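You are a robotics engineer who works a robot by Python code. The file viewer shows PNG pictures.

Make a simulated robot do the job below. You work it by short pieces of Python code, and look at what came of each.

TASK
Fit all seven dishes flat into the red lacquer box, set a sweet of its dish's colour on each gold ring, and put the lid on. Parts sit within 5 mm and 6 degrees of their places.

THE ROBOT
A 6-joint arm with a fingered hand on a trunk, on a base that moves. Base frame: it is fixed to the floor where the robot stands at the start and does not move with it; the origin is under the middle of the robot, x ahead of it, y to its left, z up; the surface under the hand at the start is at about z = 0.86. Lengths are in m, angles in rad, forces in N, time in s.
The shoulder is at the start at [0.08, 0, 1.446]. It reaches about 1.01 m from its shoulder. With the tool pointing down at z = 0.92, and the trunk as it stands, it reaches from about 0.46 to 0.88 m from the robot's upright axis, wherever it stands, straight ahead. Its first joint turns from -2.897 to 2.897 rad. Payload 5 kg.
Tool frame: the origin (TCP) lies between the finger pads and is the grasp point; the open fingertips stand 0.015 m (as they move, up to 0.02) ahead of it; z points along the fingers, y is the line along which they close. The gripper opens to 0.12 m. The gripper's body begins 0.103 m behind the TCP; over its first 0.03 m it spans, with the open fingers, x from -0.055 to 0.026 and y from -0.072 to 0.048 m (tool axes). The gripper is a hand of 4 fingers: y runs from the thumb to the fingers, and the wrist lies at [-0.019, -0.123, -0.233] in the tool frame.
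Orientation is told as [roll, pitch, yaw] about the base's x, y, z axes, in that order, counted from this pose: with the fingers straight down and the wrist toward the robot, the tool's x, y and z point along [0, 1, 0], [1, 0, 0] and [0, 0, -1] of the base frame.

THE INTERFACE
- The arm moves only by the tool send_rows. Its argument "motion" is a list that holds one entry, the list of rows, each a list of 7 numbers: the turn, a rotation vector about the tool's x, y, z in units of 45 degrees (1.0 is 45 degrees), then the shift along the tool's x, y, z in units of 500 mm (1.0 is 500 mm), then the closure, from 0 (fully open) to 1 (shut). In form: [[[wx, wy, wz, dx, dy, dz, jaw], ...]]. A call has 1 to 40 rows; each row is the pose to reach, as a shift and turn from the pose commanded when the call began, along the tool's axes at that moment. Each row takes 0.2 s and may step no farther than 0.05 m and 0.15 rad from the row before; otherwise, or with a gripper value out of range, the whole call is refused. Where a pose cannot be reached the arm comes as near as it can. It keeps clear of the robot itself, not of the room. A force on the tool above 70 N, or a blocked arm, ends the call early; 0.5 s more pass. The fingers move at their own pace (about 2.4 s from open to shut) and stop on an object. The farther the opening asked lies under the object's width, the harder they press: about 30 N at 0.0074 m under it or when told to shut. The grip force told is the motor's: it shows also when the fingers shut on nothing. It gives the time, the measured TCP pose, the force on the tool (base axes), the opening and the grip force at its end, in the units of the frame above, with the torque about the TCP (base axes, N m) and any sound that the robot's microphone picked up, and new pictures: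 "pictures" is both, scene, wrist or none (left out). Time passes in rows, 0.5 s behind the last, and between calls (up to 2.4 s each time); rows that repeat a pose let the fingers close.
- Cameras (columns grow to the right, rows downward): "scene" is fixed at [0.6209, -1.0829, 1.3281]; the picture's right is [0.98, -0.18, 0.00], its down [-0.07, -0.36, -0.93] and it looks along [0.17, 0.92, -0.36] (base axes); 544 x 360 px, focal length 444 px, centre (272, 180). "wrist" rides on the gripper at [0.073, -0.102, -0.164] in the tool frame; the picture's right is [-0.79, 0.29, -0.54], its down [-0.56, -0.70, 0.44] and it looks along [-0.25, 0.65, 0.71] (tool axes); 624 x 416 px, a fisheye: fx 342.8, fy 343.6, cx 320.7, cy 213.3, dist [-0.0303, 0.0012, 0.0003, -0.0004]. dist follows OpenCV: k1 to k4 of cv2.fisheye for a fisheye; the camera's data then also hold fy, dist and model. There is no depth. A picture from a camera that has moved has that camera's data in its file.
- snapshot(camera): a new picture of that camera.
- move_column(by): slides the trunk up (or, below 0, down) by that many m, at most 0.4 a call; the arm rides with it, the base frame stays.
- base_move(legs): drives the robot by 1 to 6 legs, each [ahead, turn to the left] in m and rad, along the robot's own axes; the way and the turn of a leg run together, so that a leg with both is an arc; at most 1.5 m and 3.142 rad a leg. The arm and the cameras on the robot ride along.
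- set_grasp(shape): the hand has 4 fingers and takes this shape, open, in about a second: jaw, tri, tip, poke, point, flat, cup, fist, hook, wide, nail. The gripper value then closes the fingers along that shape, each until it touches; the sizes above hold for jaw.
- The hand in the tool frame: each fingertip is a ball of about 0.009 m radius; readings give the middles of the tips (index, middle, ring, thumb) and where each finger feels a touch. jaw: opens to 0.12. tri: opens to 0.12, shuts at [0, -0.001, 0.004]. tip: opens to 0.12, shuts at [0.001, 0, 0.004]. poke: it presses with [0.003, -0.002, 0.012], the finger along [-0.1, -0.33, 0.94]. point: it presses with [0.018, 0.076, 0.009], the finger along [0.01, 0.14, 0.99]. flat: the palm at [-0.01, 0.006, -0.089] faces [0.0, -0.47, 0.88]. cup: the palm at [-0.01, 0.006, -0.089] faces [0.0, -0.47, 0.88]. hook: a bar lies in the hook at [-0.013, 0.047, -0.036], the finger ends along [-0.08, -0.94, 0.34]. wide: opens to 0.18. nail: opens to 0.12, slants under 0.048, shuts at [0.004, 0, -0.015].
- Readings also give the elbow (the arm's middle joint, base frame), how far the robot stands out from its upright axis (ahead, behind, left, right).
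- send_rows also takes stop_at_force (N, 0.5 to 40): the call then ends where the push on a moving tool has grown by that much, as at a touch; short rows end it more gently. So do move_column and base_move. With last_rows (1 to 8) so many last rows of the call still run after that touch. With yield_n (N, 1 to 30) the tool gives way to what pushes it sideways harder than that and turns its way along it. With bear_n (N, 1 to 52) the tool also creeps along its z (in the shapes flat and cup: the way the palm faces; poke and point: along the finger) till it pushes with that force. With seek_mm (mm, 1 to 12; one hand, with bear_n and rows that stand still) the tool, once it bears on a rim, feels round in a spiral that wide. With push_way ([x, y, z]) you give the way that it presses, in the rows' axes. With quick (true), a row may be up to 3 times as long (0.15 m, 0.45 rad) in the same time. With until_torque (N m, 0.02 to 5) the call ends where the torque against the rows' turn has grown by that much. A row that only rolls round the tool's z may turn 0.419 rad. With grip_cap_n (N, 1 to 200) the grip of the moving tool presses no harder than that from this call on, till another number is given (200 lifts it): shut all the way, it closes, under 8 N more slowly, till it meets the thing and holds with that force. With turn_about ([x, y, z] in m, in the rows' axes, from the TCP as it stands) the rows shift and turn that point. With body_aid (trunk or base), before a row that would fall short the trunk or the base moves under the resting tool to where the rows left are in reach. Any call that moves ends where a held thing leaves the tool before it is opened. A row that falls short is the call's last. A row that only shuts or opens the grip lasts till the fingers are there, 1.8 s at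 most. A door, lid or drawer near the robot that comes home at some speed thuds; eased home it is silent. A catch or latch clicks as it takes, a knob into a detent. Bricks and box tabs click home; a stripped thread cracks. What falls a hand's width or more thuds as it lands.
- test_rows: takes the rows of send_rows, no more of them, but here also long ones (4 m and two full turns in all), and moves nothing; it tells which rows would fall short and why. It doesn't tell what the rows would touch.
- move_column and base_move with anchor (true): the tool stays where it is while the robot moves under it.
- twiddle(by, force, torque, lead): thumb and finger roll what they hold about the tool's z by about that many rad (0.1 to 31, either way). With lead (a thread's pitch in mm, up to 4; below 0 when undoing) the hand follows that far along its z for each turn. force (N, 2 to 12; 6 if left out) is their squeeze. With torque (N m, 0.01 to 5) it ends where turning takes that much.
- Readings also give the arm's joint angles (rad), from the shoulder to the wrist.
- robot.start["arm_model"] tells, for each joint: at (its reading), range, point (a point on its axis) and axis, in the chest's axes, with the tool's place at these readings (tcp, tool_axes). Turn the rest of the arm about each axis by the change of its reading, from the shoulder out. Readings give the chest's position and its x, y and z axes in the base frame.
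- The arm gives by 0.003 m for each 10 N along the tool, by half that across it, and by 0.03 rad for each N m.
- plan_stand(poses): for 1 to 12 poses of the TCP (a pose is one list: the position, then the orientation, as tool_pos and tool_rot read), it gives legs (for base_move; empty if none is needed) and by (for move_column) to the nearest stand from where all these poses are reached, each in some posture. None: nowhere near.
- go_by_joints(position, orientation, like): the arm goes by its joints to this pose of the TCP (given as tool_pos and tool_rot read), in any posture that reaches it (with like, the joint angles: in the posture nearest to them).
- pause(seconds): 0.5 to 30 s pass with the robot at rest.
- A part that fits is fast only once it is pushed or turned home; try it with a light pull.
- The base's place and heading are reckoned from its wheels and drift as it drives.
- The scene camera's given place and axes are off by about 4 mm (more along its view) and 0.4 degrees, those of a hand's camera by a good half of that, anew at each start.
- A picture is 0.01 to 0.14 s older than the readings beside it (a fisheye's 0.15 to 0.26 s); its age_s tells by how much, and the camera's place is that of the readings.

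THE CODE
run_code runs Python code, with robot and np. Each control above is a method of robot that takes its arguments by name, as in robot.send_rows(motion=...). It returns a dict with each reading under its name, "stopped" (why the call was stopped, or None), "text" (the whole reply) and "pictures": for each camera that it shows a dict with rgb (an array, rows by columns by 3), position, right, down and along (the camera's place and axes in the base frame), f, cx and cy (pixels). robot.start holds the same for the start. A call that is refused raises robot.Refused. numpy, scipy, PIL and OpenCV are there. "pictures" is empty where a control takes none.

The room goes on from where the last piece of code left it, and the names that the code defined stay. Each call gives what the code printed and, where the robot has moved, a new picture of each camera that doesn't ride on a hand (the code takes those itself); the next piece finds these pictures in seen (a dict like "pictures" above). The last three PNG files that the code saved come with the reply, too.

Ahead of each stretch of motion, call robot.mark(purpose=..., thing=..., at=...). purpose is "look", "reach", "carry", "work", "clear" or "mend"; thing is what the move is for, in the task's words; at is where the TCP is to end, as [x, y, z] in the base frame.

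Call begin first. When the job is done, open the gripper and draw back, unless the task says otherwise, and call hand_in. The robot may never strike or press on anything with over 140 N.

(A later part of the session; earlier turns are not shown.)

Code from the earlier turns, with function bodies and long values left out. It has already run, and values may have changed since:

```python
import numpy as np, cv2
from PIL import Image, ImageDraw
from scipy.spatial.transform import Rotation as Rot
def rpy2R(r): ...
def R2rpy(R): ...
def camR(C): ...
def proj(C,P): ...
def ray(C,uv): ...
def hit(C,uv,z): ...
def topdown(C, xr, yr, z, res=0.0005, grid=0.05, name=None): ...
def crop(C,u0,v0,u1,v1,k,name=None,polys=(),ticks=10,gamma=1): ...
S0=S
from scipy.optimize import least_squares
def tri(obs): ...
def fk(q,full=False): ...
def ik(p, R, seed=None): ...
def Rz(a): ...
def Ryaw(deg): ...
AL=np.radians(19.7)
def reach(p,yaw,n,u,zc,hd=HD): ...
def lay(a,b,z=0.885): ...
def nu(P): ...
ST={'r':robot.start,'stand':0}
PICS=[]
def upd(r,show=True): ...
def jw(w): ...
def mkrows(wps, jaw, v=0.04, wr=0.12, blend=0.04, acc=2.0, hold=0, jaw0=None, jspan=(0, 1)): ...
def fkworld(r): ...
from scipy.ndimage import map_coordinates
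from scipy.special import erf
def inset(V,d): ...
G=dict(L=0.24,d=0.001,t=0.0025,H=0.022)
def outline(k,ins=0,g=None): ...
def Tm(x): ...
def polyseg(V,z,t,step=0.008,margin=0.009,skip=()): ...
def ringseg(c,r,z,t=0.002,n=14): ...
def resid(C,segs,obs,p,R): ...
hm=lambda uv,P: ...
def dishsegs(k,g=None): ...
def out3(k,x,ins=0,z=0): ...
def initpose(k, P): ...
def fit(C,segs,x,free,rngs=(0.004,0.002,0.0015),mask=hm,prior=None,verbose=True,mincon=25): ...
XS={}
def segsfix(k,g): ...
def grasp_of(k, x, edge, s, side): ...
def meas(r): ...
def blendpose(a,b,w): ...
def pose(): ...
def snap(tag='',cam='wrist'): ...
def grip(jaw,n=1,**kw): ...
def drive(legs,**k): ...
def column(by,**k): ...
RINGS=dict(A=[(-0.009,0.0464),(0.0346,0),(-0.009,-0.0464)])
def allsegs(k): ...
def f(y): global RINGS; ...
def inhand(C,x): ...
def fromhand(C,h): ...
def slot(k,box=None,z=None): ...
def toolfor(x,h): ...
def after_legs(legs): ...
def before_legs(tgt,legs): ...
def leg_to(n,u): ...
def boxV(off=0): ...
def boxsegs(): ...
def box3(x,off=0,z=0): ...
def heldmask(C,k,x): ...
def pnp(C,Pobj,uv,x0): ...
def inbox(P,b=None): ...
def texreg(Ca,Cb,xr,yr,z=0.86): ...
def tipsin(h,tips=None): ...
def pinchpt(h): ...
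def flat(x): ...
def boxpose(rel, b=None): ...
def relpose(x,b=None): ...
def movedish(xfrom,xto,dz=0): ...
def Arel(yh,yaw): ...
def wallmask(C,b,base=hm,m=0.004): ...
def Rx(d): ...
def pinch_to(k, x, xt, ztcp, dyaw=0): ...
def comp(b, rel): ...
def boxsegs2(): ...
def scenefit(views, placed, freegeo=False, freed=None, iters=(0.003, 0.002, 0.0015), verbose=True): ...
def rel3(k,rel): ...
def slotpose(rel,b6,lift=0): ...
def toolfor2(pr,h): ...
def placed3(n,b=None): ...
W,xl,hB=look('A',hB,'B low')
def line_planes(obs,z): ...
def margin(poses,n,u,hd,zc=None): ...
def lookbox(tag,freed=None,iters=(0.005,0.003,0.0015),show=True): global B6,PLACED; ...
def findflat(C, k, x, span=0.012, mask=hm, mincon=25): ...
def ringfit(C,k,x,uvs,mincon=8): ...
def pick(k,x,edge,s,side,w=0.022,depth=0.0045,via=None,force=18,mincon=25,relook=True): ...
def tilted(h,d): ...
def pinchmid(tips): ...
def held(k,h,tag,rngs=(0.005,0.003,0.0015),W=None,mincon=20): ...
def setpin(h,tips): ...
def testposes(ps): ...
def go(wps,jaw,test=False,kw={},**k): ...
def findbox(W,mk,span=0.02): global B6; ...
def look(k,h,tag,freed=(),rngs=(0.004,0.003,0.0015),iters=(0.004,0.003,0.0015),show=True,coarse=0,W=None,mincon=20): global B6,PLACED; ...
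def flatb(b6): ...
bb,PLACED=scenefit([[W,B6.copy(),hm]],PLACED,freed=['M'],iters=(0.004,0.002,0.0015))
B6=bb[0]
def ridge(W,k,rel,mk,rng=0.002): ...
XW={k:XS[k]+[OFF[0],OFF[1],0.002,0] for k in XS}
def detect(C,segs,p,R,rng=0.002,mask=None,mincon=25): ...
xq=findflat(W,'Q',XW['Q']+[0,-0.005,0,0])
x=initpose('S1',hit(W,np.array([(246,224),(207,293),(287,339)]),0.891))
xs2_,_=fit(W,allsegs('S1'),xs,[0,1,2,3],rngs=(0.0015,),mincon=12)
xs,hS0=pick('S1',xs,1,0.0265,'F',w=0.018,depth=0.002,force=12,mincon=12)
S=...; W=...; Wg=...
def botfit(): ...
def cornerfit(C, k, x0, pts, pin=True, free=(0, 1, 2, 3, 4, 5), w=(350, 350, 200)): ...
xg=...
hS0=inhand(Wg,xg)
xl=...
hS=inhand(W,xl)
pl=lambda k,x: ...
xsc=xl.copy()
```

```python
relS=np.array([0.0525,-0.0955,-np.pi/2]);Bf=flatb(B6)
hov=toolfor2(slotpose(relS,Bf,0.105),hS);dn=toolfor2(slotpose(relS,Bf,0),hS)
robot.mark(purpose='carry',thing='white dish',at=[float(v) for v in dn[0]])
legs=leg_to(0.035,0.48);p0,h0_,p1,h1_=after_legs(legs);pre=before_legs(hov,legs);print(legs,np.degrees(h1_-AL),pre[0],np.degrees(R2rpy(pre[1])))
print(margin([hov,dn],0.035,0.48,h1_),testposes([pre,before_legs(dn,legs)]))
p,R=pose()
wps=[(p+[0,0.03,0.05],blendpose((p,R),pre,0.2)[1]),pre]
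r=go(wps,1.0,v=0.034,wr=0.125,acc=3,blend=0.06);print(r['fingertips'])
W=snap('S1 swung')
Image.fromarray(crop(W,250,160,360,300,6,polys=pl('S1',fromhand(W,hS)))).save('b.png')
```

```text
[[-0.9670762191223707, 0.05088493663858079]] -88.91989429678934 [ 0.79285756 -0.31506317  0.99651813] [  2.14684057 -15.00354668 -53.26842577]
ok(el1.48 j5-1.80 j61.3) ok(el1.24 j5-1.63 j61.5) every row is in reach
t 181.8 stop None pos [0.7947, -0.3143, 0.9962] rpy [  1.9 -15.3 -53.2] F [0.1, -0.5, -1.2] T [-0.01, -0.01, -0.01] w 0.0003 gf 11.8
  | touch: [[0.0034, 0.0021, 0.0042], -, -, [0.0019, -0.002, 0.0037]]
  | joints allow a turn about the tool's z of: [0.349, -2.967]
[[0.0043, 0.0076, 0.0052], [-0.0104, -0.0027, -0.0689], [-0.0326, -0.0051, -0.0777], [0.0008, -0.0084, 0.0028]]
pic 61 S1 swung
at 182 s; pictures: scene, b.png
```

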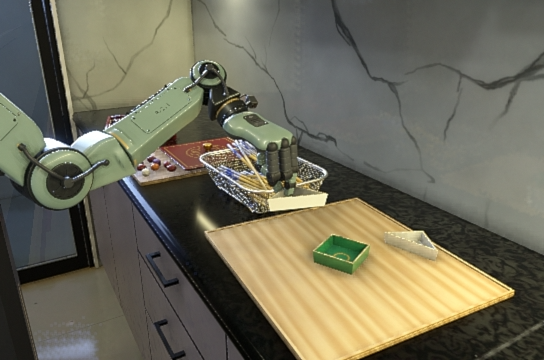

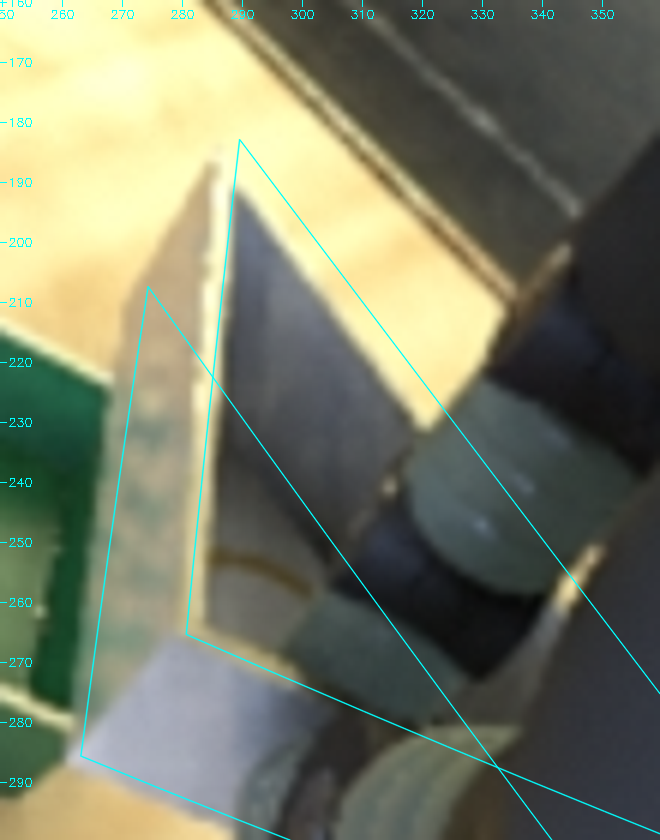

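```python
print('chop tops',tri([(S0,(250,138)),(PICS[1],(160,177))])[0],tri([(S0,(235.5,140)),(PICS[1],(137,205))])[0])
r=drive(legs)
def boxonly(k,h,tag,coarse=0,iters=(0.005,0.003,0.002,0.002,0.0015),W=None):
    global B6
    W=snap(tag) if W is None else W;x=fromhand(W,h);mk=heldmask(W,k,x)
    if coarse: findbox(W,mk,coarse)
    bb,_=scenefit([[W,B6.copy(),mk]],PLACED,freed=[],iters=iters,verbose=True);B6=bb[0];return W
W=boxonly('S1',hS,'S1 over box',coarse=0.02)
crop(W,0,0,624,416,2,'a.png',ticks=50,gamma=0.7,polys=[box3(B6)]+[placed3(n) for n in PLACED])
crop(W,250,160,360,300,6,'b.png',polys=pl('S1',fromhand(W,hS)))
```

```text
chop tops [0.79363371 0.21084052 0.95543827] [0.75021015 0.21150721 0.95162657]
t 187.4 stop None pos [0.455, 0.6354, 0.9957] rpy [  1.9 -15.2 -48.4] F [0.4, 0.0, 0.1] T [-0.01, -0.01, 0.0] w 0.0006 gf 11.9
  | touch: [[0.0028, 0.0017, 0.004], -, -, [0.0017, -0.0019, 0.0041]]
base n,u,head [0.0307 0.4641] -87.14 q [-1.911, 0.513, 0.0, 1.477, -0.948, -1.803, 1.26]
pic 62 S1 over box
coarse [ 5.0872394e+03  1.1200000e-02 -3.2000000e-03  0.0000000e+00]
box [0.4371 0.6948 0.9047] [5.29 0.25 0.06] {'box': 37, 'A': 38, 'B': 100, 'M': 18, 'P': 0}
  A [ 1.2 80.9] -89.88
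  B [80.1 -1.5] 180.3
  M [-81.2 -80.6] -90.04
  P [-91.2  31.9] 90.01
  mad 0.112 Li 0.2404 dz 0.0135
at 187 s; pictures: scene, a.png, b.png
```

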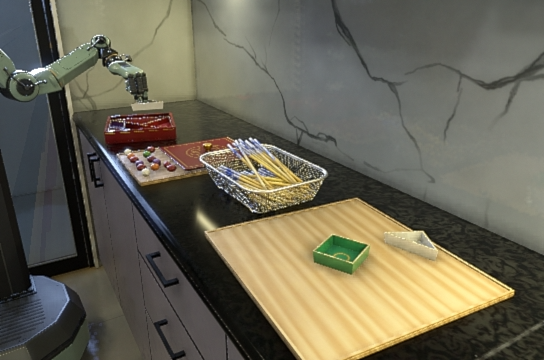

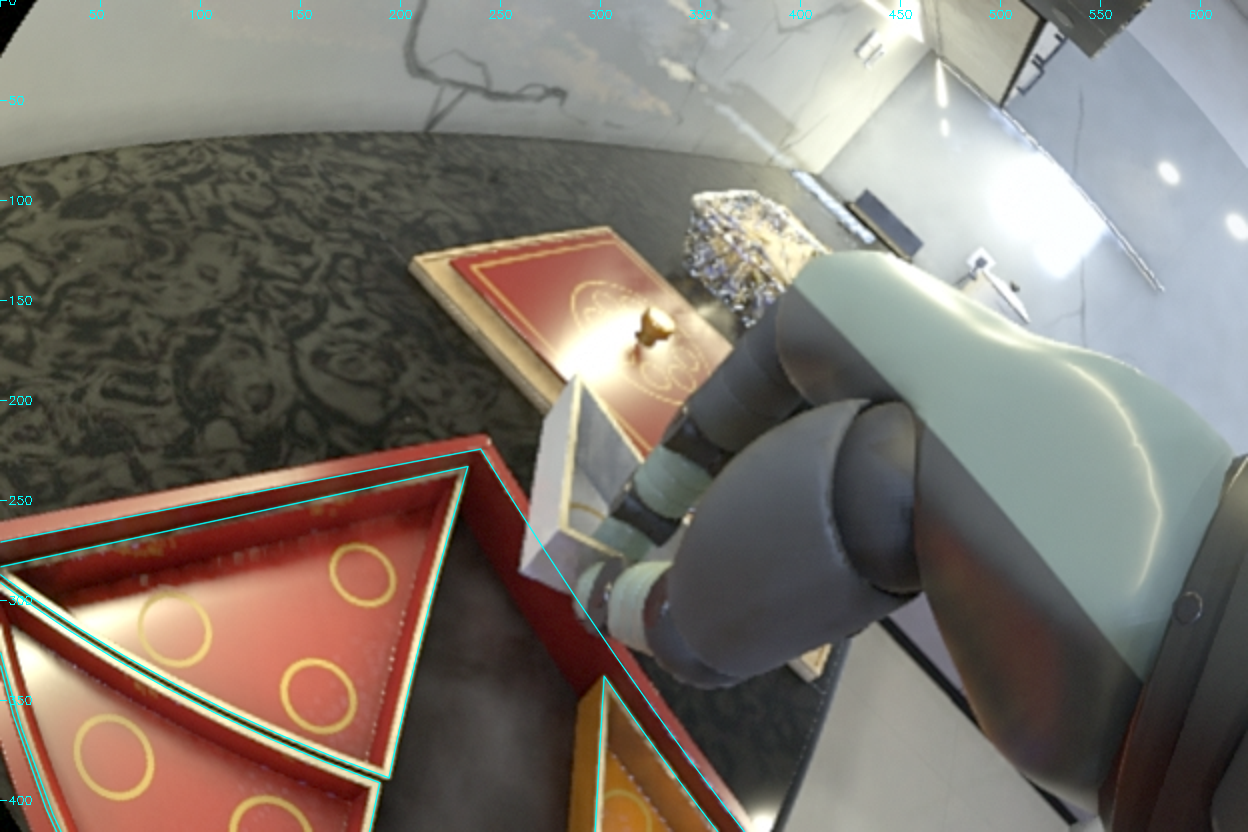

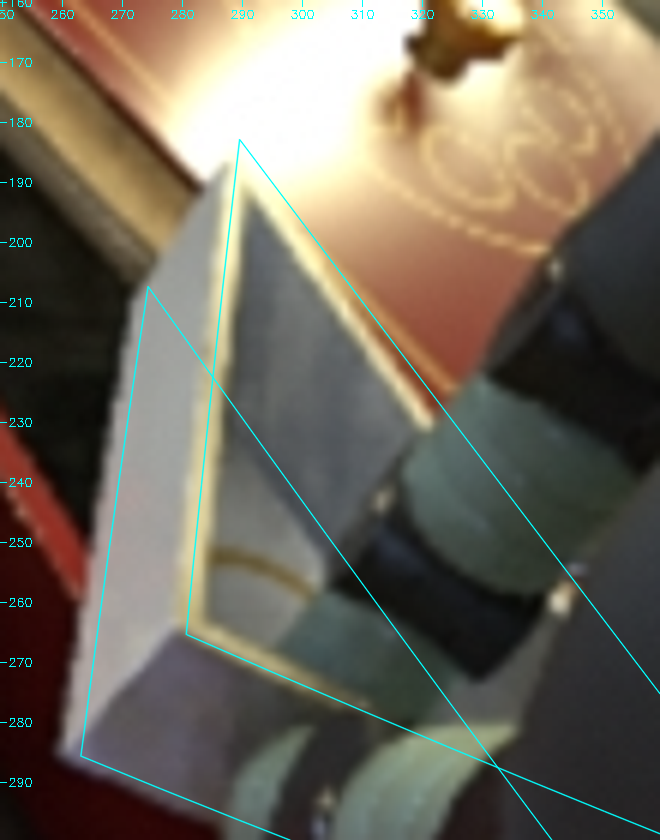

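```python
HANDPOLY=np.array([(624,225),(560,178),(520,165),(470,135),(430,122),(400,128),(345,185),(318,228),(298,256),(292,270),(300,276),(286,290),(286,305),(300,325),(340,355),(375,355),(460,305),(490,370),(540,416),(624,416)])
HP_TIP=HANDPOLY.copy()
HP_TRI=np.array([(624,225),(560,178),(520,165),(470,135),(430,122),(400,128),(345,160),(300,215),(282,262),(295,278),(280,305),(282,325),(300,345),(350,362),(400,350),(460,305),(490,370),(540,416),(624,416)])
def heldfit(C,k,x0,pts=(),rngs=(0.002,0.0012),mincon=12,wc=0.5):
    m=C['tp']+C['tR']@pinchmid(C['tips']);sg=allsegs(k);x=np.array(x0,float)
    for rng in rngs:
        obs=detect(C,sg,*Tm(x),rng,hm,mincon)
        def f(x):
            o=[resid(C,sg,obs,*Tm(x))]
            for i,t,uv in pts:
                P={'r':lambda:out3(k,x),'b':lambda:out3(k,x,G['tap'],-G['H']),'i':lambda:out3(k,x,G['t'])}[t]()[i];o.append((proj(C,P)-uv)*wc)
            p,R=Tm(x);o.append((R.T@(m-p)-ST['pin'])*[300,300,150]);return np.concatenate(o)
        r=least_squares(f,x,loss='soft_l1',f_scale=0.3,x_scale=0.003);x=r.x
    h=inhand(C,x);print('held',len(obs),'mad %.2f'%np.median(abs(r.fun)),'pin',np.round(r.fun[-3:]/[300,300,150]*1e3,1),'turn',np.round(np.degrees(Rot.from_matrix(h[1]@ST['h0'][1].T).as_rotvec()),1));return x,h
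def report(k,xl):
    print('  bottom',np.round(inbox(out3(k,xl,G['tap'],-G['H']),B6)*1e3,1).tolist());print('  rim',np.round(inbox(out3(k,xl),B6)*1e3,1).tolist())
    p,R=Tm(xl);pb,Rb=Tm(B6);rel=Rb.T@(p-pb);e=Rot.from_matrix(Rb.T@R).as_euler('zyx')
    print('  rel',np.round(rel*1e3,1),np.round(np.degrees(e),2));return np.r_[rel,e]
pts=[(0,'i',(290.3,190.5)),(0,'b',(272.3,210)),(1,'r',(278.5,263.8)),(1,'i',(283.5,263.3)),(1,'b',(259,285))]
x=cornerfit(W,'S1',fromhand(W,hS),pts);xl,hS=heldfit(W,'S1',x,pts)
t1=toolfor2(slotpose(relS+[-0.002,0.002,0],B6,0.045),hS);print(t1[0],np.degrees(R2rpy(t1[1])))
r=go([t1],1.0,v=0.02,wr=0.06,acc=2.5)
W=boxonly('S1',hS,'S1 low');xl,hS2=heldfit(W,'S1',fromhand(W,hS));report('S1',xl)
crop(W,150,130,420,380,4,'b.png',polys=pl('S1',xl)+[box3(B6),placed3('B'),placed3('M')],ticks=20)
```

```text
[0.4776 0.6182 0.9948] [-84.13   2.84  -0.12] res [ 0.3  0.7 -0.4 -0.6  0.3  0.3 -0.7 -0.5  0.6  0.   0.4  0.2 -0. ]
held 14 mad 0.13 pin [ 0.5  0.4 -0.4] turn [16.8 -0.2 -8.6]
[0.47424029 0.62460748 0.93606711] [  1.63578785 -16.42063762 -49.04844765]
t 189.1 stop None pos [0.4731, 0.6265, 0.9355] rpy [  1.7 -16.4 -48.8] F [1.0, 0.4, 0.1] T [-0.01, 0.02, 0.04] w 0.0006 gf 11.8
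  | touch: [[0.0034, 0.0022, 0.0035], -, -, [0.0028, -0.0019, 0.0039]]
  | joints allow a turn about the tool's z of: [1.047, -3.84]
pic 63 S1 low
box [0.4371 0.6966 0.9046] [ 5.19 -0.31  0.09] {'box': 30, 'A': 25, 'B': 96, 'M': 15, 'P': 0}
  A [ 1.2 80.9] -89.88
  B [80.1 -1.5] 180.3
  M [-81.2 -80.6] -90.04
  P [-91.2  31.9] 90.01
  mad 0.14 Li 0.2404 dz 0.0135
held 14 mad 0.16 pin [0.  1.7 1.5] turn [ 14.1  -0.4 -10.1]
  bottom [[104.7, -112.1, 6.9], [48.8, -59.3, 3.7], [-4.1, -115.2, 4.1]]
  rim [[107.2, -112.5, 31.8], [48.1, -56.6, 28.4], [-7.8, -115.8, 28.8]]
  rel [ 49.2 -95.2  29.7] [-88.4  -1.5  -1.8]
at 189 s; pictures: scene, b.png
```

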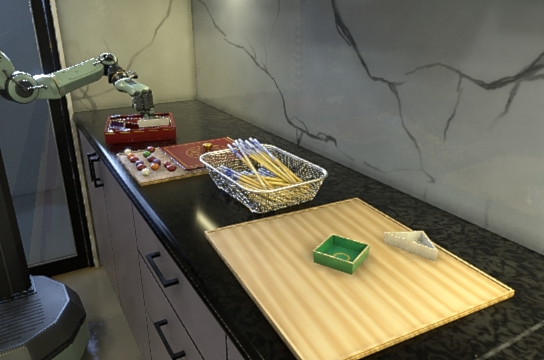

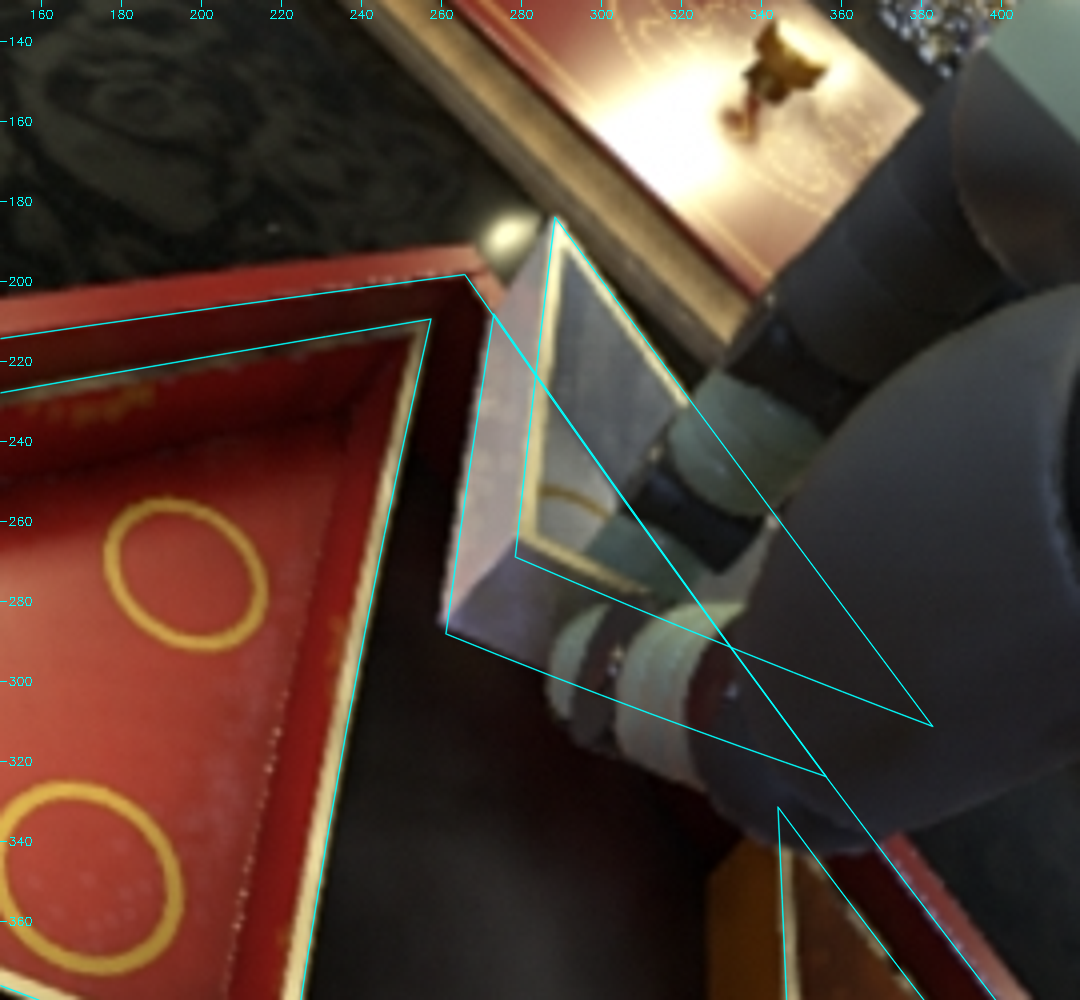

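```python
pts=[(0,'r',(288.3,183.5)),(0,'i',(290.3,192)),(1,'r',(278.5,264)),(1,'i',(283.7,263.5)),(1,'b',(259.3,285.5))]
xl,hS2=heldfit(W,'S1',fromhand(W,hS),pts);rel=report('S1',xl);rel0=report('S1',fromhand(W,hS))
crop(W,240,170,340,300,7,'b.png',polys=pl('S1',xl),ticks=10)
```

```text
held 13 mad 0.14 pin [ 1.2  0.8 -0.5] turn [16.4  0.8 -8.7]
  bottom [[104.8, -111.4, 6.6], [49.9, -57.4, 6.4], [-4.1, -112.3, 4.6]]
  rim [[107.4, -113.0, 31.5], [49.4, -55.9, 31.2], [-7.7, -114.0, 29.3]]
  rel [ 49.7 -94.5  30.6] [-89.52  -1.07   0.81]
  bottom [[104.6, -112.5, 5.5], [49.9, -58.3, 5.9], [-4.3, -112.9, 5.3]]
  rim [[107.7, -114.1, 30.2], [49.9, -56.7, 30.7], [-7.5, -114.5, 30.1]]
  rel [ 50.  -95.3  30.3] [-89.8   -0.09   0.53]
at 189 s; pictures: b.png
```

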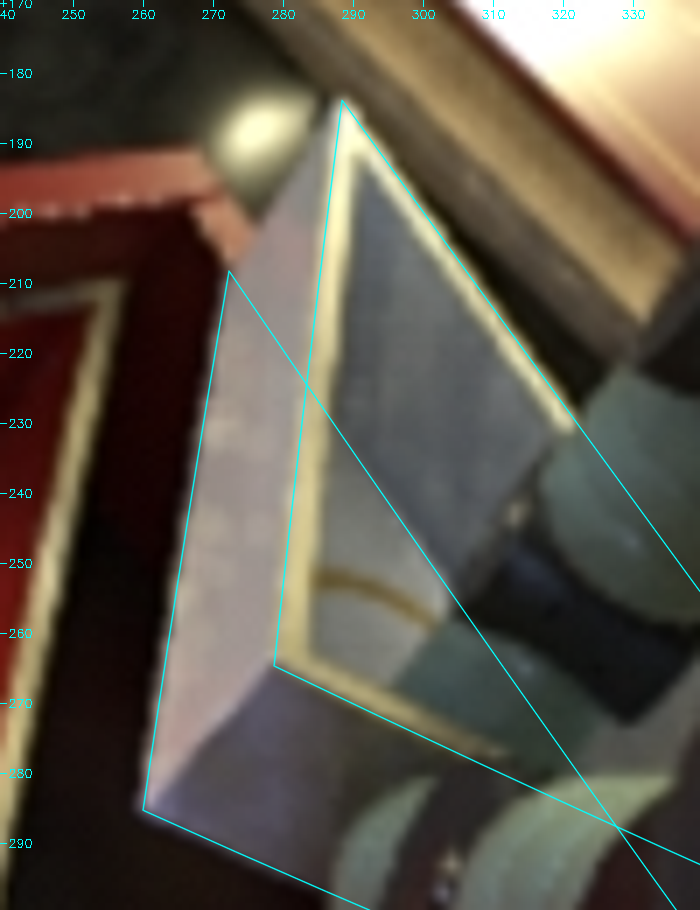

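```python
p,R=pose();Rb=Rz(B6[3]);a=p+Rb@[0.002,0.0,-0.004]
r=go([(a,R),(a+[0,0,-0.0405],R)],1.0,v=0.005,acc=1,blend=0.002,kw=dict(stop_at_force=3.5))
W=boxonly('S1',hS,'S1 down');xl=fromhand(W,hS);report('S1',xl)
crop(W,150,130,420,380,4,'b.png',polys=pl('S1',xl)+[box3(B6),placed3('B'),placed3('M')],ticks=20)
```

```text
t 191.4 stop None pos [0.477, 0.6267, 0.8908] rpy [  1.5 -16.5 -48.9] F [-0.6, -0.1, -0.4] T [0.01, 0.04, 0.02] w 0.0006 gf 12.0
  | touch: [[0.0036, 0.0018, 0.004], -, -, [0.002, -0.0025, 0.0041]]
  | joints allow a turn about the tool's z of: [0.873, -3.491]
pic 64 S1 down
box [0.436  0.6962 0.9022] [ 5.14  0.12 -0.08] {'box': 36, 'A': 23, 'B': 84, 'M': 16, 'P': 0}
  A [ 1.2 80.9] -89.88
  B [80.1 -1.5] 180.3
  M [-81.2 -80.6] -90.04
  P [-91.2  31.9] 90.01
  mad 0.202 Li 0.2404 dz 0.0135
  bottom [[108.1, -111.7, -36.3], [53.4, -57.5, -36.1], [-0.8, -112.2, -36.0]]
  rim [[111.3, -113.0, -11.5], [53.4, -55.7, -11.3], [-3.9, -113.6, -11.2]]
  rel [ 53.6 -94.3 -11.3] [-8.972e+01  1.300e-01  7.000e-02]
at 191 s; pictures: scene, b.png
```

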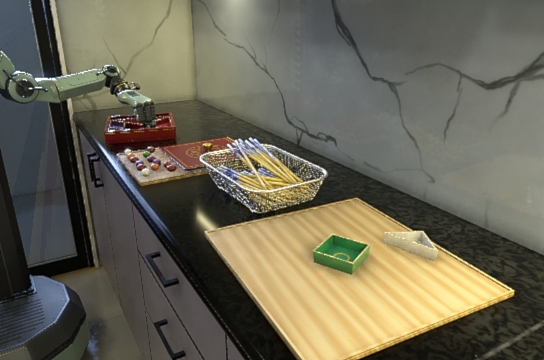

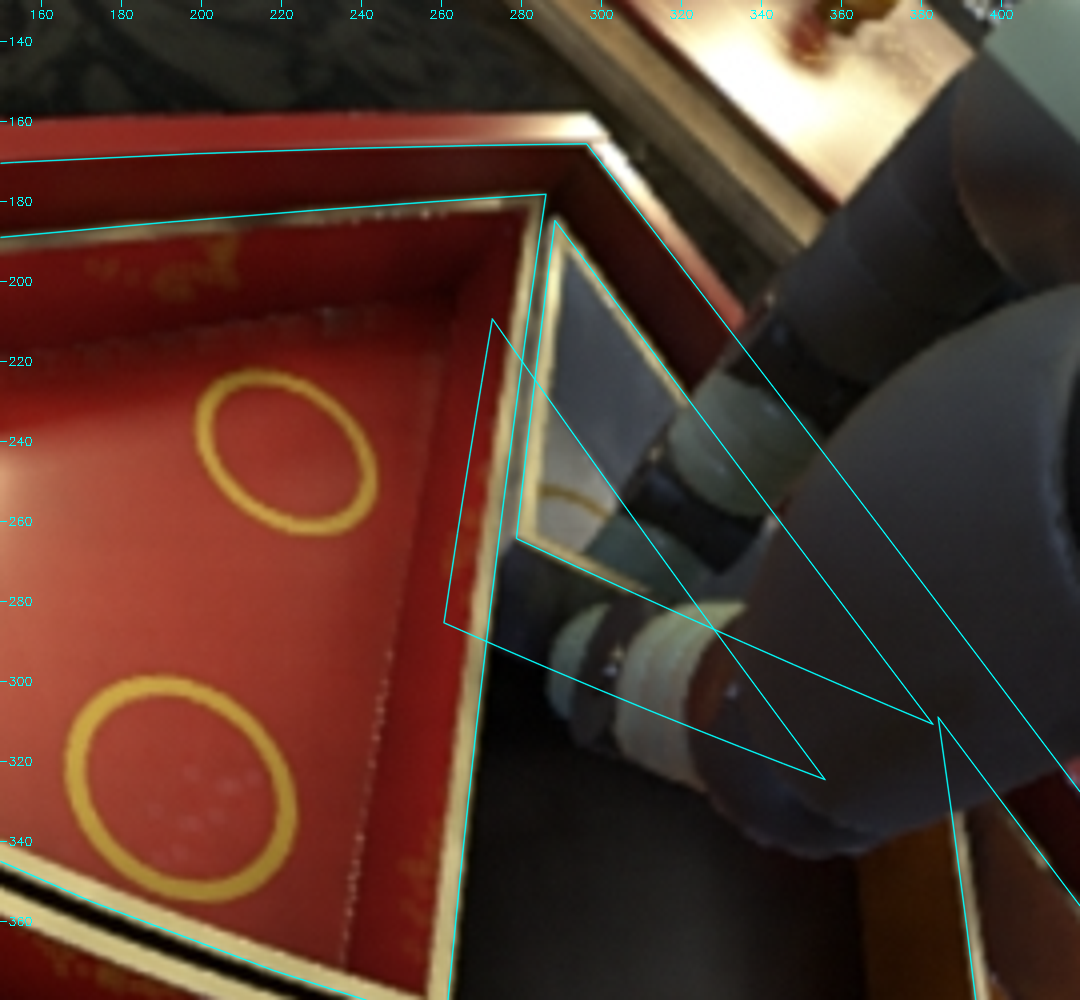

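```python
robot.mark(purpose='work',thing='white dish',at=[0.485,0.62,0.889])
p,R=pose();Rb=Rz(B6[3])
r=go([(p+Rb@[0.005,-0.0055,-0.001],R),(p+Rb@[0.0072,-0.0078,-0.0028],R)],1.0,v=0.003,acc=1,blend=0.002,kw=dict(stop_at_force=4))
W=boxonly('S1',hS,'S1 home');xl=fromhand(W,hS);report('S1',xl)
crop(W,150,130,420,380,4,'b.png',polys=[out3('S1',xl),box3(B6),placed3('B'),placed3('M')],ticks=20)
```

```text
t 193.0 stop stopped in row 5: the force on the tool changed by as much as was asked; the commanded pose now lies on the row's line, as far along as the tool got pos [0.4823, 0.6194, 0.8897] rpy [  1.6 -16.6 -48.7] F [-0.2, 0.6, 1.0] T [0.07, 0.06, 0.03] w 0.0015 gf 11.8
  | touch: [[0.0019, 0.0013, 0.0026], -, -, [0.0023, -0.003, 0.0038]]
  | joints allow a turn about the tool's z of: [0.873, -3.491]
  | stopped in row 5: the force on the tool changed by as much as was asked; the commanded pose now lies on the row's line, as far along as the tool got
pic 65 S1 home
box [0.4358 0.6968 0.9046] [ 5.33  0.07 -0.12] {'box': 36, 'A': 17, 'B': 83, 'M': 14, 'P': 0}
  A [ 1.2 80.9] -89.88
  B [80.1 -1.5] 180.3
  M [-81.2 -80.6] -90.04
  P [-91.2  31.9] 90.01
  mad 0.187 Li 0.2404 dz 0.0135
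  bottom [[113.5, -119.5, -39.9], [58.8, -65.4, -39.7], [4.6, -120.1, -39.6]]
  rim [[116.7, -120.9, -15.1], [58.8, -63.6, -14.9], [1.5, -121.4, -14.8]]
  rel [  59.  -102.1  -14.9] [-8.974e+01  1.500e-01  8.000e-02]
at 193 s; pictures: scene, b.png
```

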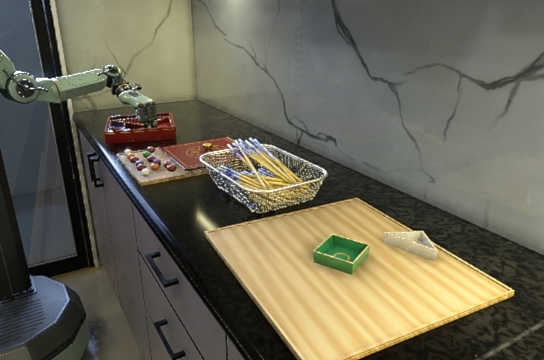

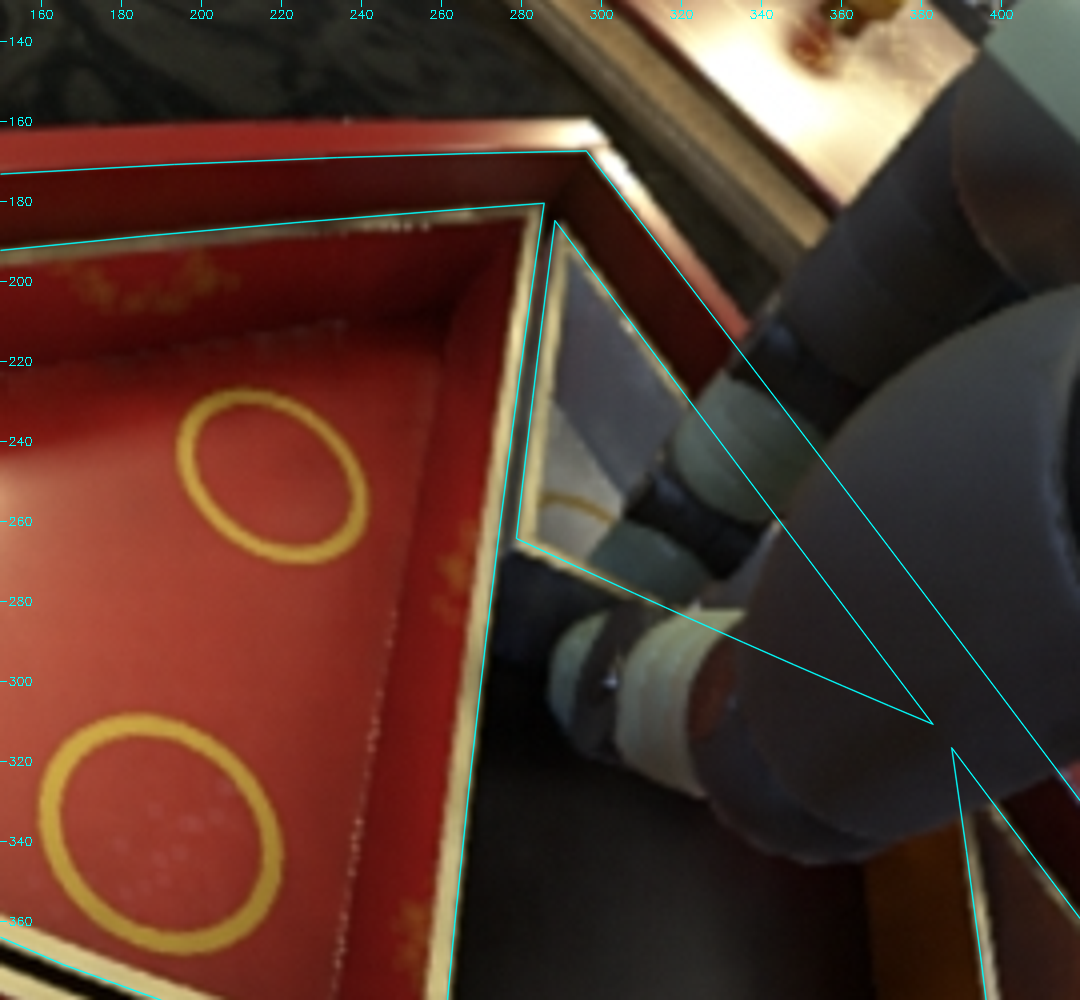

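```python
p,R=pose();Rb=Rz(B6[3])
r=go([(p+Rb@[0.003,0.0,0.0],R)],1.0,v=0.003,kw=dict(stop_at_force=4))
robot.mark(purpose='clear',thing='white dish',at=[0.48,0.6,0.98])
grip(jw(0.015),1)
PLACED['S1']=('S1',np.array([0.061,-0.101,-np.pi/2]))
OFF=np.array([0.008,-0.012]);XW={k:XS[k]+[OFF[0],OFF[1],0.002,0] for k in XS}
P,yaw=grasp_of('S2',XW['S2'],2,0.0506,'T');Rp=Ryaw(yaw);print(P,yaw)
for n,u in ((0.09,-0.5),(0.09,-0.57),(0.09,-0.65)):
    legs=leg_to(n,u);p0,h0_,p1,h1_=after_legs(legs)
    print(n,u,np.degrees(h1_-AL),[margin([(P,Rp)],n,u,h1_,zc) for zc in (1.42,1.38,1.34)])
robot.mark(purpose='reach',thing='white dish (far)',at=[float(P[0]),float(P[1]),0.889])
p,R=pose()
r=go([(p+[0,0,0.04],R),(np.array([0.49,0.58,1.0]),Ryaw(-25))],jw(0.015),blend=0.03)
W=lookbox('after S1',freed=['S1'],iters=(0.006,0.004,0.003,0.002,0.0015));print(np.round(rel3(*PLACED['S1'])*1e3,1))
```

```text
t 194.0 stop None pos [0.4848, 0.6195, 0.8889] rpy [  1.6 -16.6 -48.7] F [-1.2, 0.1, 2.3] T [0.05, 0.05, 0.03] w 0.0016 gf 12.5
  | touch: [[0.0027, 0.0013, 0.0024], -, -, [0.0024, -0.0028, 0.0048]]
  | joints allow a turn about the tool's z of: [0.698, -3.491]
t 195.5 stop None pos [0.4861, 0.6197, 0.8884] rpy [  1.6 -16.6 -48.7] F [-0.8, -0.4, 0.5] T [0.03, -0.02, 0.04] w 0.0173 gf 0.1
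  | mean force: [-0.42, 0.07, 1.04]
  | touch: [-, -, -, [0.0049, -0.021, 0.0152]]
  | joints allow a turn about the tool's z of: [0.698, -3.491]
tips [[0.0021, 0.0174, 0.0053], [-0.0113, -0.0049, -0.0595], [-0.0331, -0.008, -0.0664], [0.0, -0.0167, 0.0025]]
[ 1.08588273 -0.36515744  0.891     ] -7.8064518313917945
0.09 -0.5 -85.8240944618636 ['NO(el0.21 j5-0.69 j60.5)', 'ok(el0.59 j5-0.94 j60.4)', 'ok(el0.74 j5-1.07 j60.4)']
0.09 -0.57 -86.29952558828435 ['ok(el0.40 j5-0.82 j60.6)', 'ok(el0.65 j5-1.00 j60.5)', 'ok(el0.79 j5-1.12 j60.5)']
0.09 -0.65 -86.76993642291588 ['ok(el0.29 j5-0.81 j60.8)', 'ok(el0.62 j5-1.02 j60.7)', 'ok(el0.76 j5-1.14 j60.6)']
t 197.3 stop None pos [0.4901, 0.5802, 0.9994] rpy [  0.2   0.2 -25.3] F [0.1, -1.0, -0.7] T [0.03, -0.01, -0.02] w 0.0176 gf 0.1
  | joints allow a turn about the tool's z of: [0.698, -2.618]
pic 66 after S1
box [0.4335 0.6976 0.9065] [5.66 0.24 0.23] {'box': 46, 'A': 48, 'B': 102, 'M': 6, 'P': 0, 'S1': 35}
  A [ 1.2 80.9] -89.88
  B [80.1 -1.5] 180.3
  M [-81.2 -80.6] -90.04
  P [-91.2  31.9] 90.01
  S1 [ 59.2 -99.8] -90.7
  mad 0.119 Li 0.2404 dz 0.0135
[[ 116.6 -119.5]
 [  59.7  -61.2]
 [   1.4 -118.1]]
at 197 s; pictures: scene, b.png
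```

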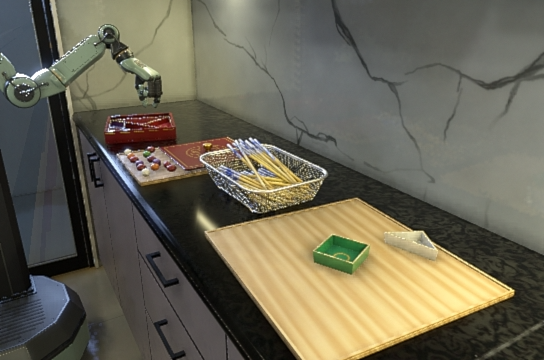

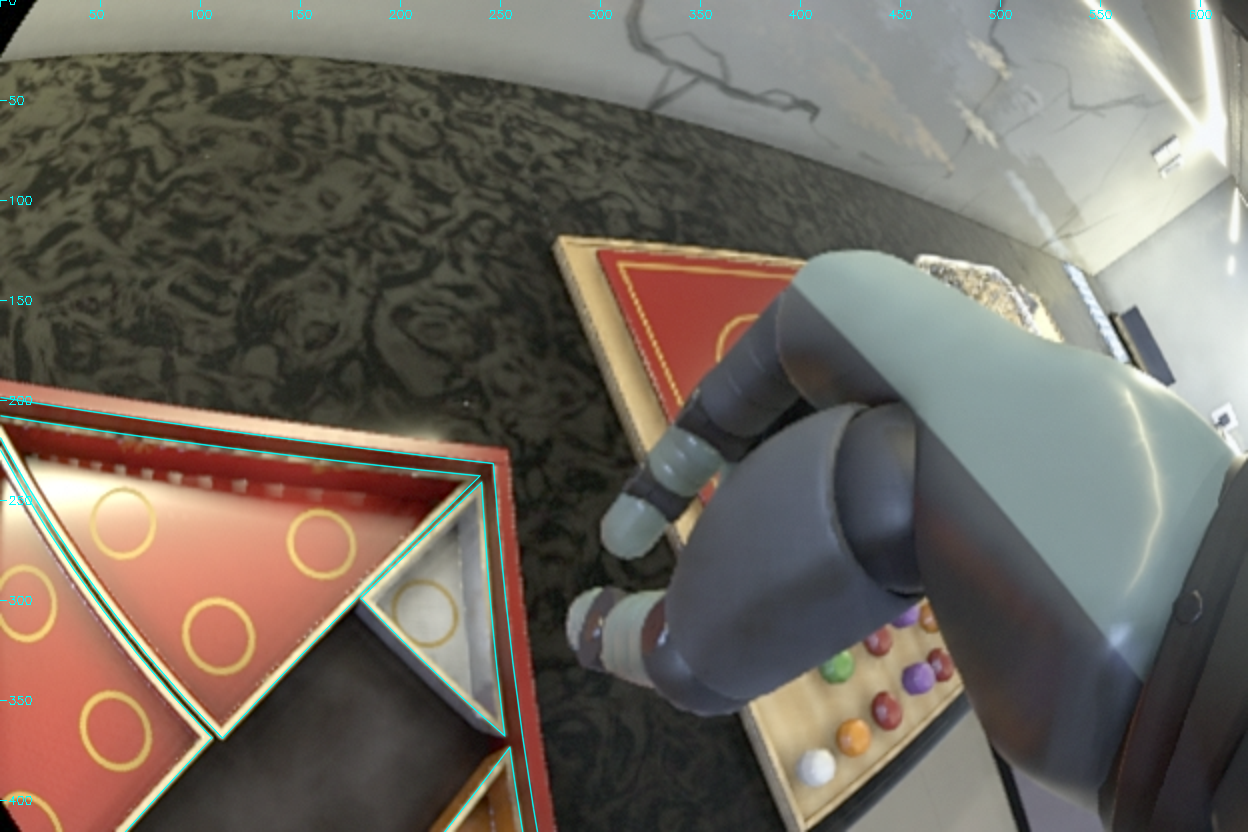

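```python
r=upd(robot.set_grasp(shape='tri'));ST['jaw']=0;HANDPOLY=HP_TRI
hov=(P+Rp@[-0.035,-0.035,0]+[0,0,0.135],Rp)
legs=leg_to(0.09,-0.56);pre=before_legs(hov,legs);print(pre[0],legs)
r=go([pre],jw(0.022),v=0.03)
r=drive(legs)
r=column(-0.05)
W=snap('hover S2')
crop(W,0,0,624,416,2,'b.png',ticks=50,polys=[out3('S2',XW['S2'])])
```

```text
t 198.2 stop None pos [0.4903, 0.5801, 0.9993] rpy [  0.2   0.1 -25.4] F [0.1, -0.9, 0.0] T [0.0, 0.0, 0.01] w 0.1109 gf 0.1
[0.64695363 0.53683123 1.026     ] [[1.0257307800913822, 0.01573518283649976]]
t 201.2 stop None pos [0.6447, 0.5386, 1.0256] rpy [-0.1  0.1 -9. ] F [0.4, 0.0, -0.5] T [0.03, -0.04, 0.0] w 0.0255 gf 6.5
  | joints allow a turn about the tool's z of: [0.873, -1.396]
t 207.0 stop None pos [1.0289, -0.4206, 1.0267] rpy [-0.1  0.  -9.7] F [0.3, 0.4, 1.1] T [-0.01, -0.01, 0.0] w 0.0223 gf 0.2
base n,u,head [ 0.0714 -0.5556] -87.88 q [-1.431, 0.78, 0.0, 1.201, -0.248, -1.382, 0.382]
t 208.2 stop None pos [1.0288, -0.4204, 0.9758] rpy [-0.1  0.  -9.7] F [-0.2, -0.2, -0.1] T [0.01, -0.01, 0.0] w 0.0223 gf 0.0
chest [0.253, -0.4967, 1.3693] q [-1.431, 0.78, 0.0, 1.201, -0.25, -1.382, 0.382]
pic 67 hover S2
at 208 s; pictures: scene, b.png
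```

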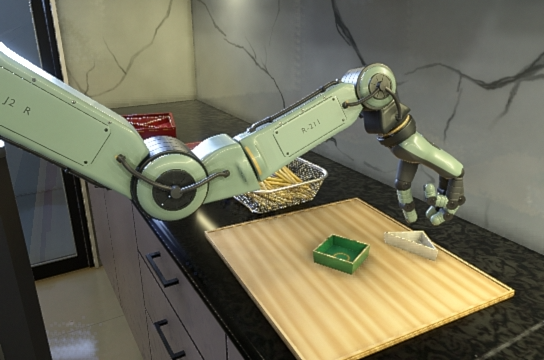

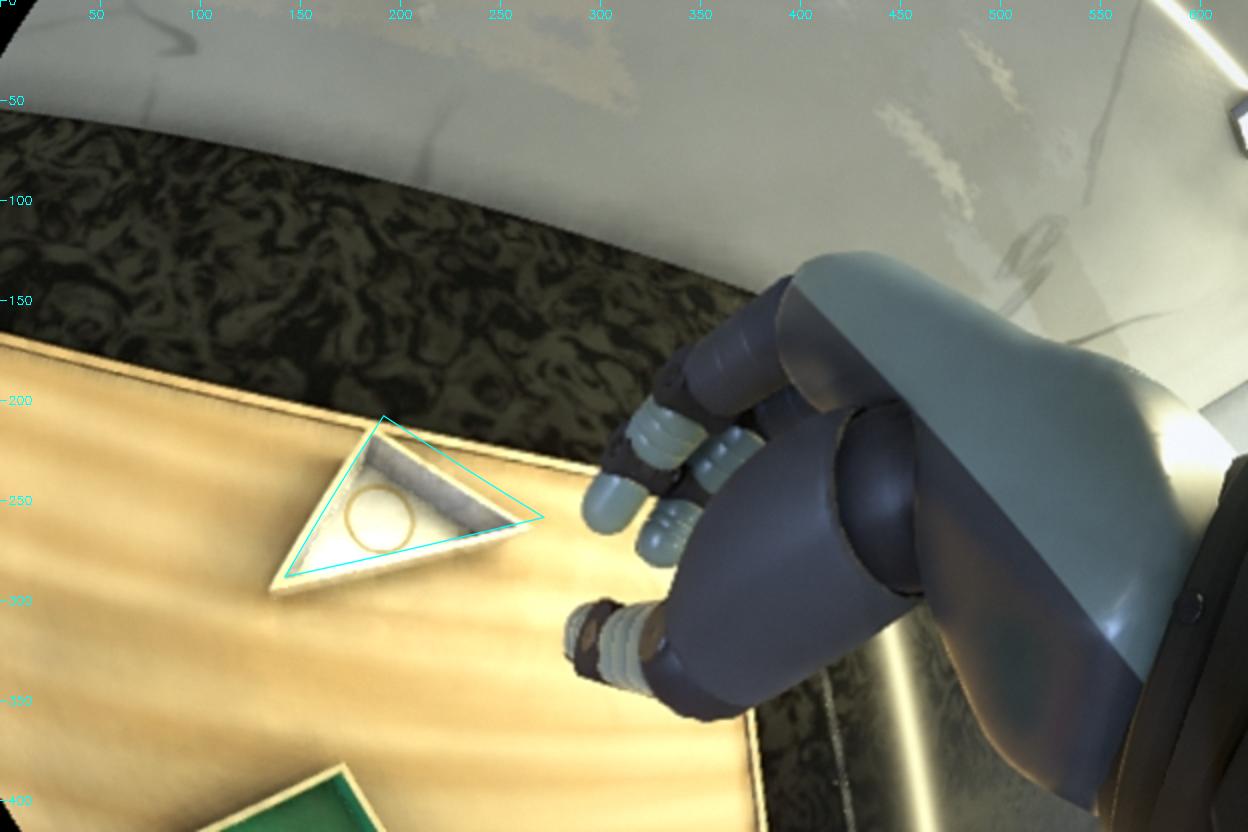

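```python
x=initpose('S2',hit(W,np.array([(186,210.5),(135,296),(267,264)]),0.891))
xs,_=fit(W,allsegs('S2'),x,[0,1,3],rngs=(0.003,0.002,0.0015),mincon=10);xs_,_=fit(W,allsegs('S2'),xs,[0,1,2,3],rngs=(0.0015,),mincon=10)
print(xs[:2]-XS['S2'][:2])
P,yaw=grasp_of('S2',xs,2,0.0506,'T');print(P,yaw,testposes([(P+[0,0,0.02],Ryaw(yaw)),(P-[0,0,0.004],Ryaw(yaw))]))
crop(W,125,195,280,310,7,'b.png',polys=[out3('S2',xs)])
```

```text
[ 1.0532 -0.3574  0.891 ] [-52.94] n 39 mad px 0.22 edges mm {-1: (14, 0.1), 0: (7, 0.1), 1: (11, 0.49), 2: (7, 0.01)}
[ 1.0523 -0.3572  0.8928] [-52.88] n 39 mad px 0.27 edges mm {-1: (14, 0.0), 0: (7, 0.0), 1: (11, 0.24), 2: (7, -0.16)}
[ 0.00099692 -0.00828184]
[ 1.07886991 -0.36150044  0.891     ] -7.942708791826443 every row is in reach
at 208 s; pictures: scene, b.png
```

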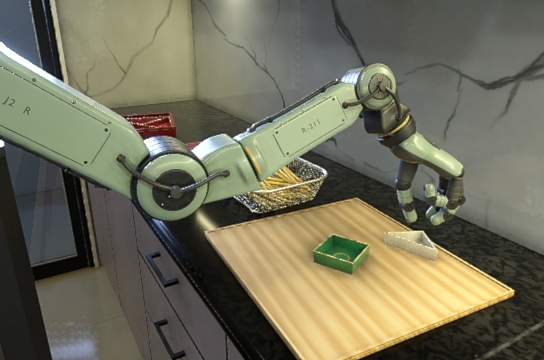

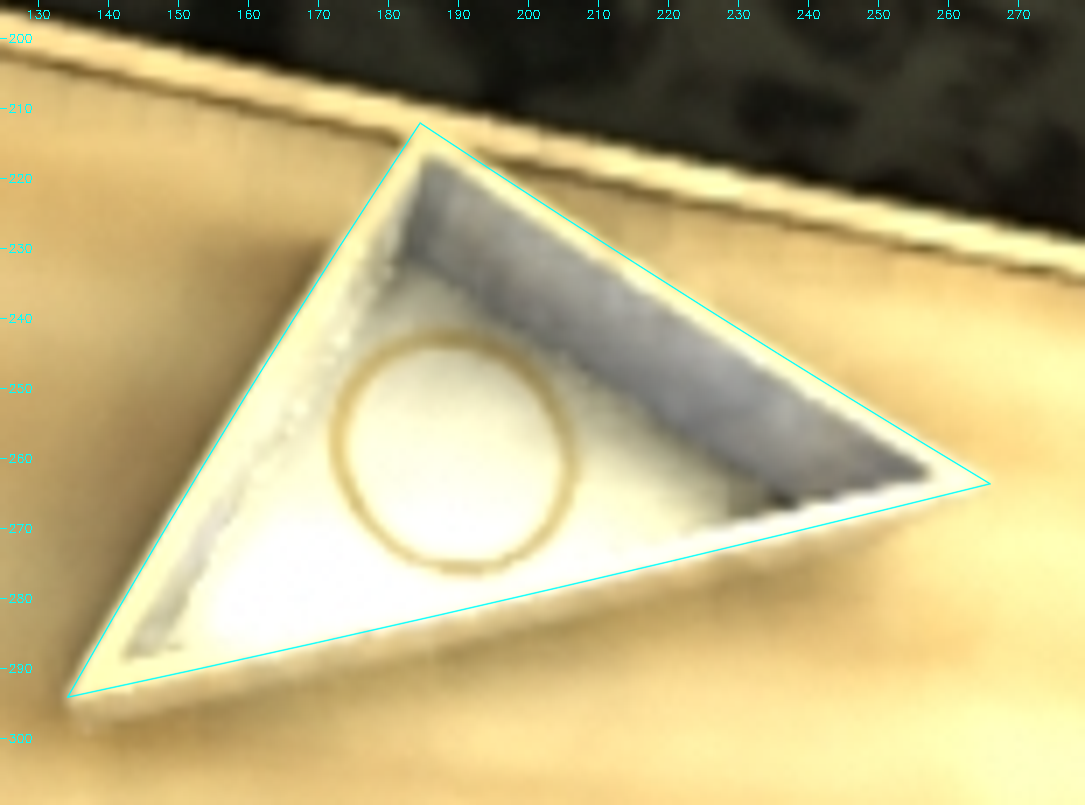

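```python
xs,hT0=pick('S2',xs,2,0.0506,'T',w=0.018,depth=0.003,force=14,mincon=10)
if hT0 is not None:
    Wg=PICS[-1];setpin(hT0,Wg['tips'])
    relT=np.array([-0.0412+0.006,0.0015-0.006,-np.pi/2]);Bf=flatb(B6)
    robot.mark(purpose='carry',thing='white dish',at=[0.416,0.675,0.889])
    p,R=pose();r=go([(p+[-0.003,0,0.035],R@Rx(3))],1.0,v=0.012,acc=2.5);print(r['fingertips'])
    W=snap('S2 lifted')
    Image.fromarray(np.hstack([crop(Wg,200,220,390,416,4,ticks=20,polys=[out3('S2',xs)]),crop(W,200,220,390,416,4,ticks=20,polys=[out3('S2',fromhand(W,tilted(hT0,-3)))])])).save('b.png')
```

```text
t 209.7 stop None pos [1.0768, -0.3604, 0.9104] rpy [ 0.   0.1 -8.2] F [0.3, -0.6, -0.4] T [0.0, 0.01, 0.03] w 0.018 gf 0.1
  | joints allow a turn about the tool's z of: [0.175, -0.698]
pic 68 low S2
[ 1.0534 -0.3568  0.891 ] [-52.69] n 24 mad px 0.21 edges mm {-1: (10, 0.06), 0: (7, -0.09), 1: (6, 0.11), 2: (1, -1.2)}
t 211.2 stop None pos [1.078, -0.361, 0.8883] rpy [ 0.  -0.1 -7.6] F [1.4, -0.2, -0.2] T [0.01, 0.0, -0.01] w 0.018 gf 0.0
  | touch: [-, -, -, [0.0037, -0.0224, 0.0158]]
  | joints allow a turn about the tool's z of: [0.0, -0.524]
t 212.5 stop None pos [1.078, -0.3609, 0.8882] rpy [ 0.   0.1 -7.6] F [1.1, 0.0, 1.7] T [0.02, 0.03, 0.01] w 0.0003 gf 14.6
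  | mean force: [-0.08, 0.02, 1.57]
  | touch: [[0.0108, 0.002, 0.0039], [-0.0109, 0.0023, 0.0038], -, [0.0015, -0.0032, 0.0055]]
  | joints allow a turn about the tool's z of: [0.0, -0.524]
tips [[0.0112, 0.009, 0.005], [-0.0107, 0.0089, 0.0045], [-0.0333, -0.008, -0.0679], [0.0007, -0.0095, 0.0049]]
pic 69 gripped S2
[ 1.0524 -0.3575  0.891 ] [-52.96] n 19 mad px 0.21 edges mm {-1: (8, -0.05), 0: (6, 0.05), 1: (5, 0.29)}
[[0.0167, 0.0328, -0.008], [0.0322, 0.0173, -0.0075], [0.0112, 0.0122, -0.0079]]
t 214.2 stop None pos [1.0743, -0.3596, 0.9237] rpy [ 0.1  3.1 -7.6] F [0.2, -0.7, -1.3] T [0.03, 0.03, -0.02] w 0.0003 gf 14.0
  | touch: [[0.0111, 0.0018, 0.0041], [-0.0112, 0.0026, 0.0054], -, [0.0002, -0.001, 0.0042]]
  | joints allow a turn about the tool's z of: [0.175, -0.524]
[[0.0112, 0.009, 0.005], [-0.0107, 0.0089, 0.0045], [-0.0337, -0.005, -0.0772], [-0.0008, -0.008, 0.0027]]
pic 70 S2 lifted
at 214 s; pictures: scene, b.png
```

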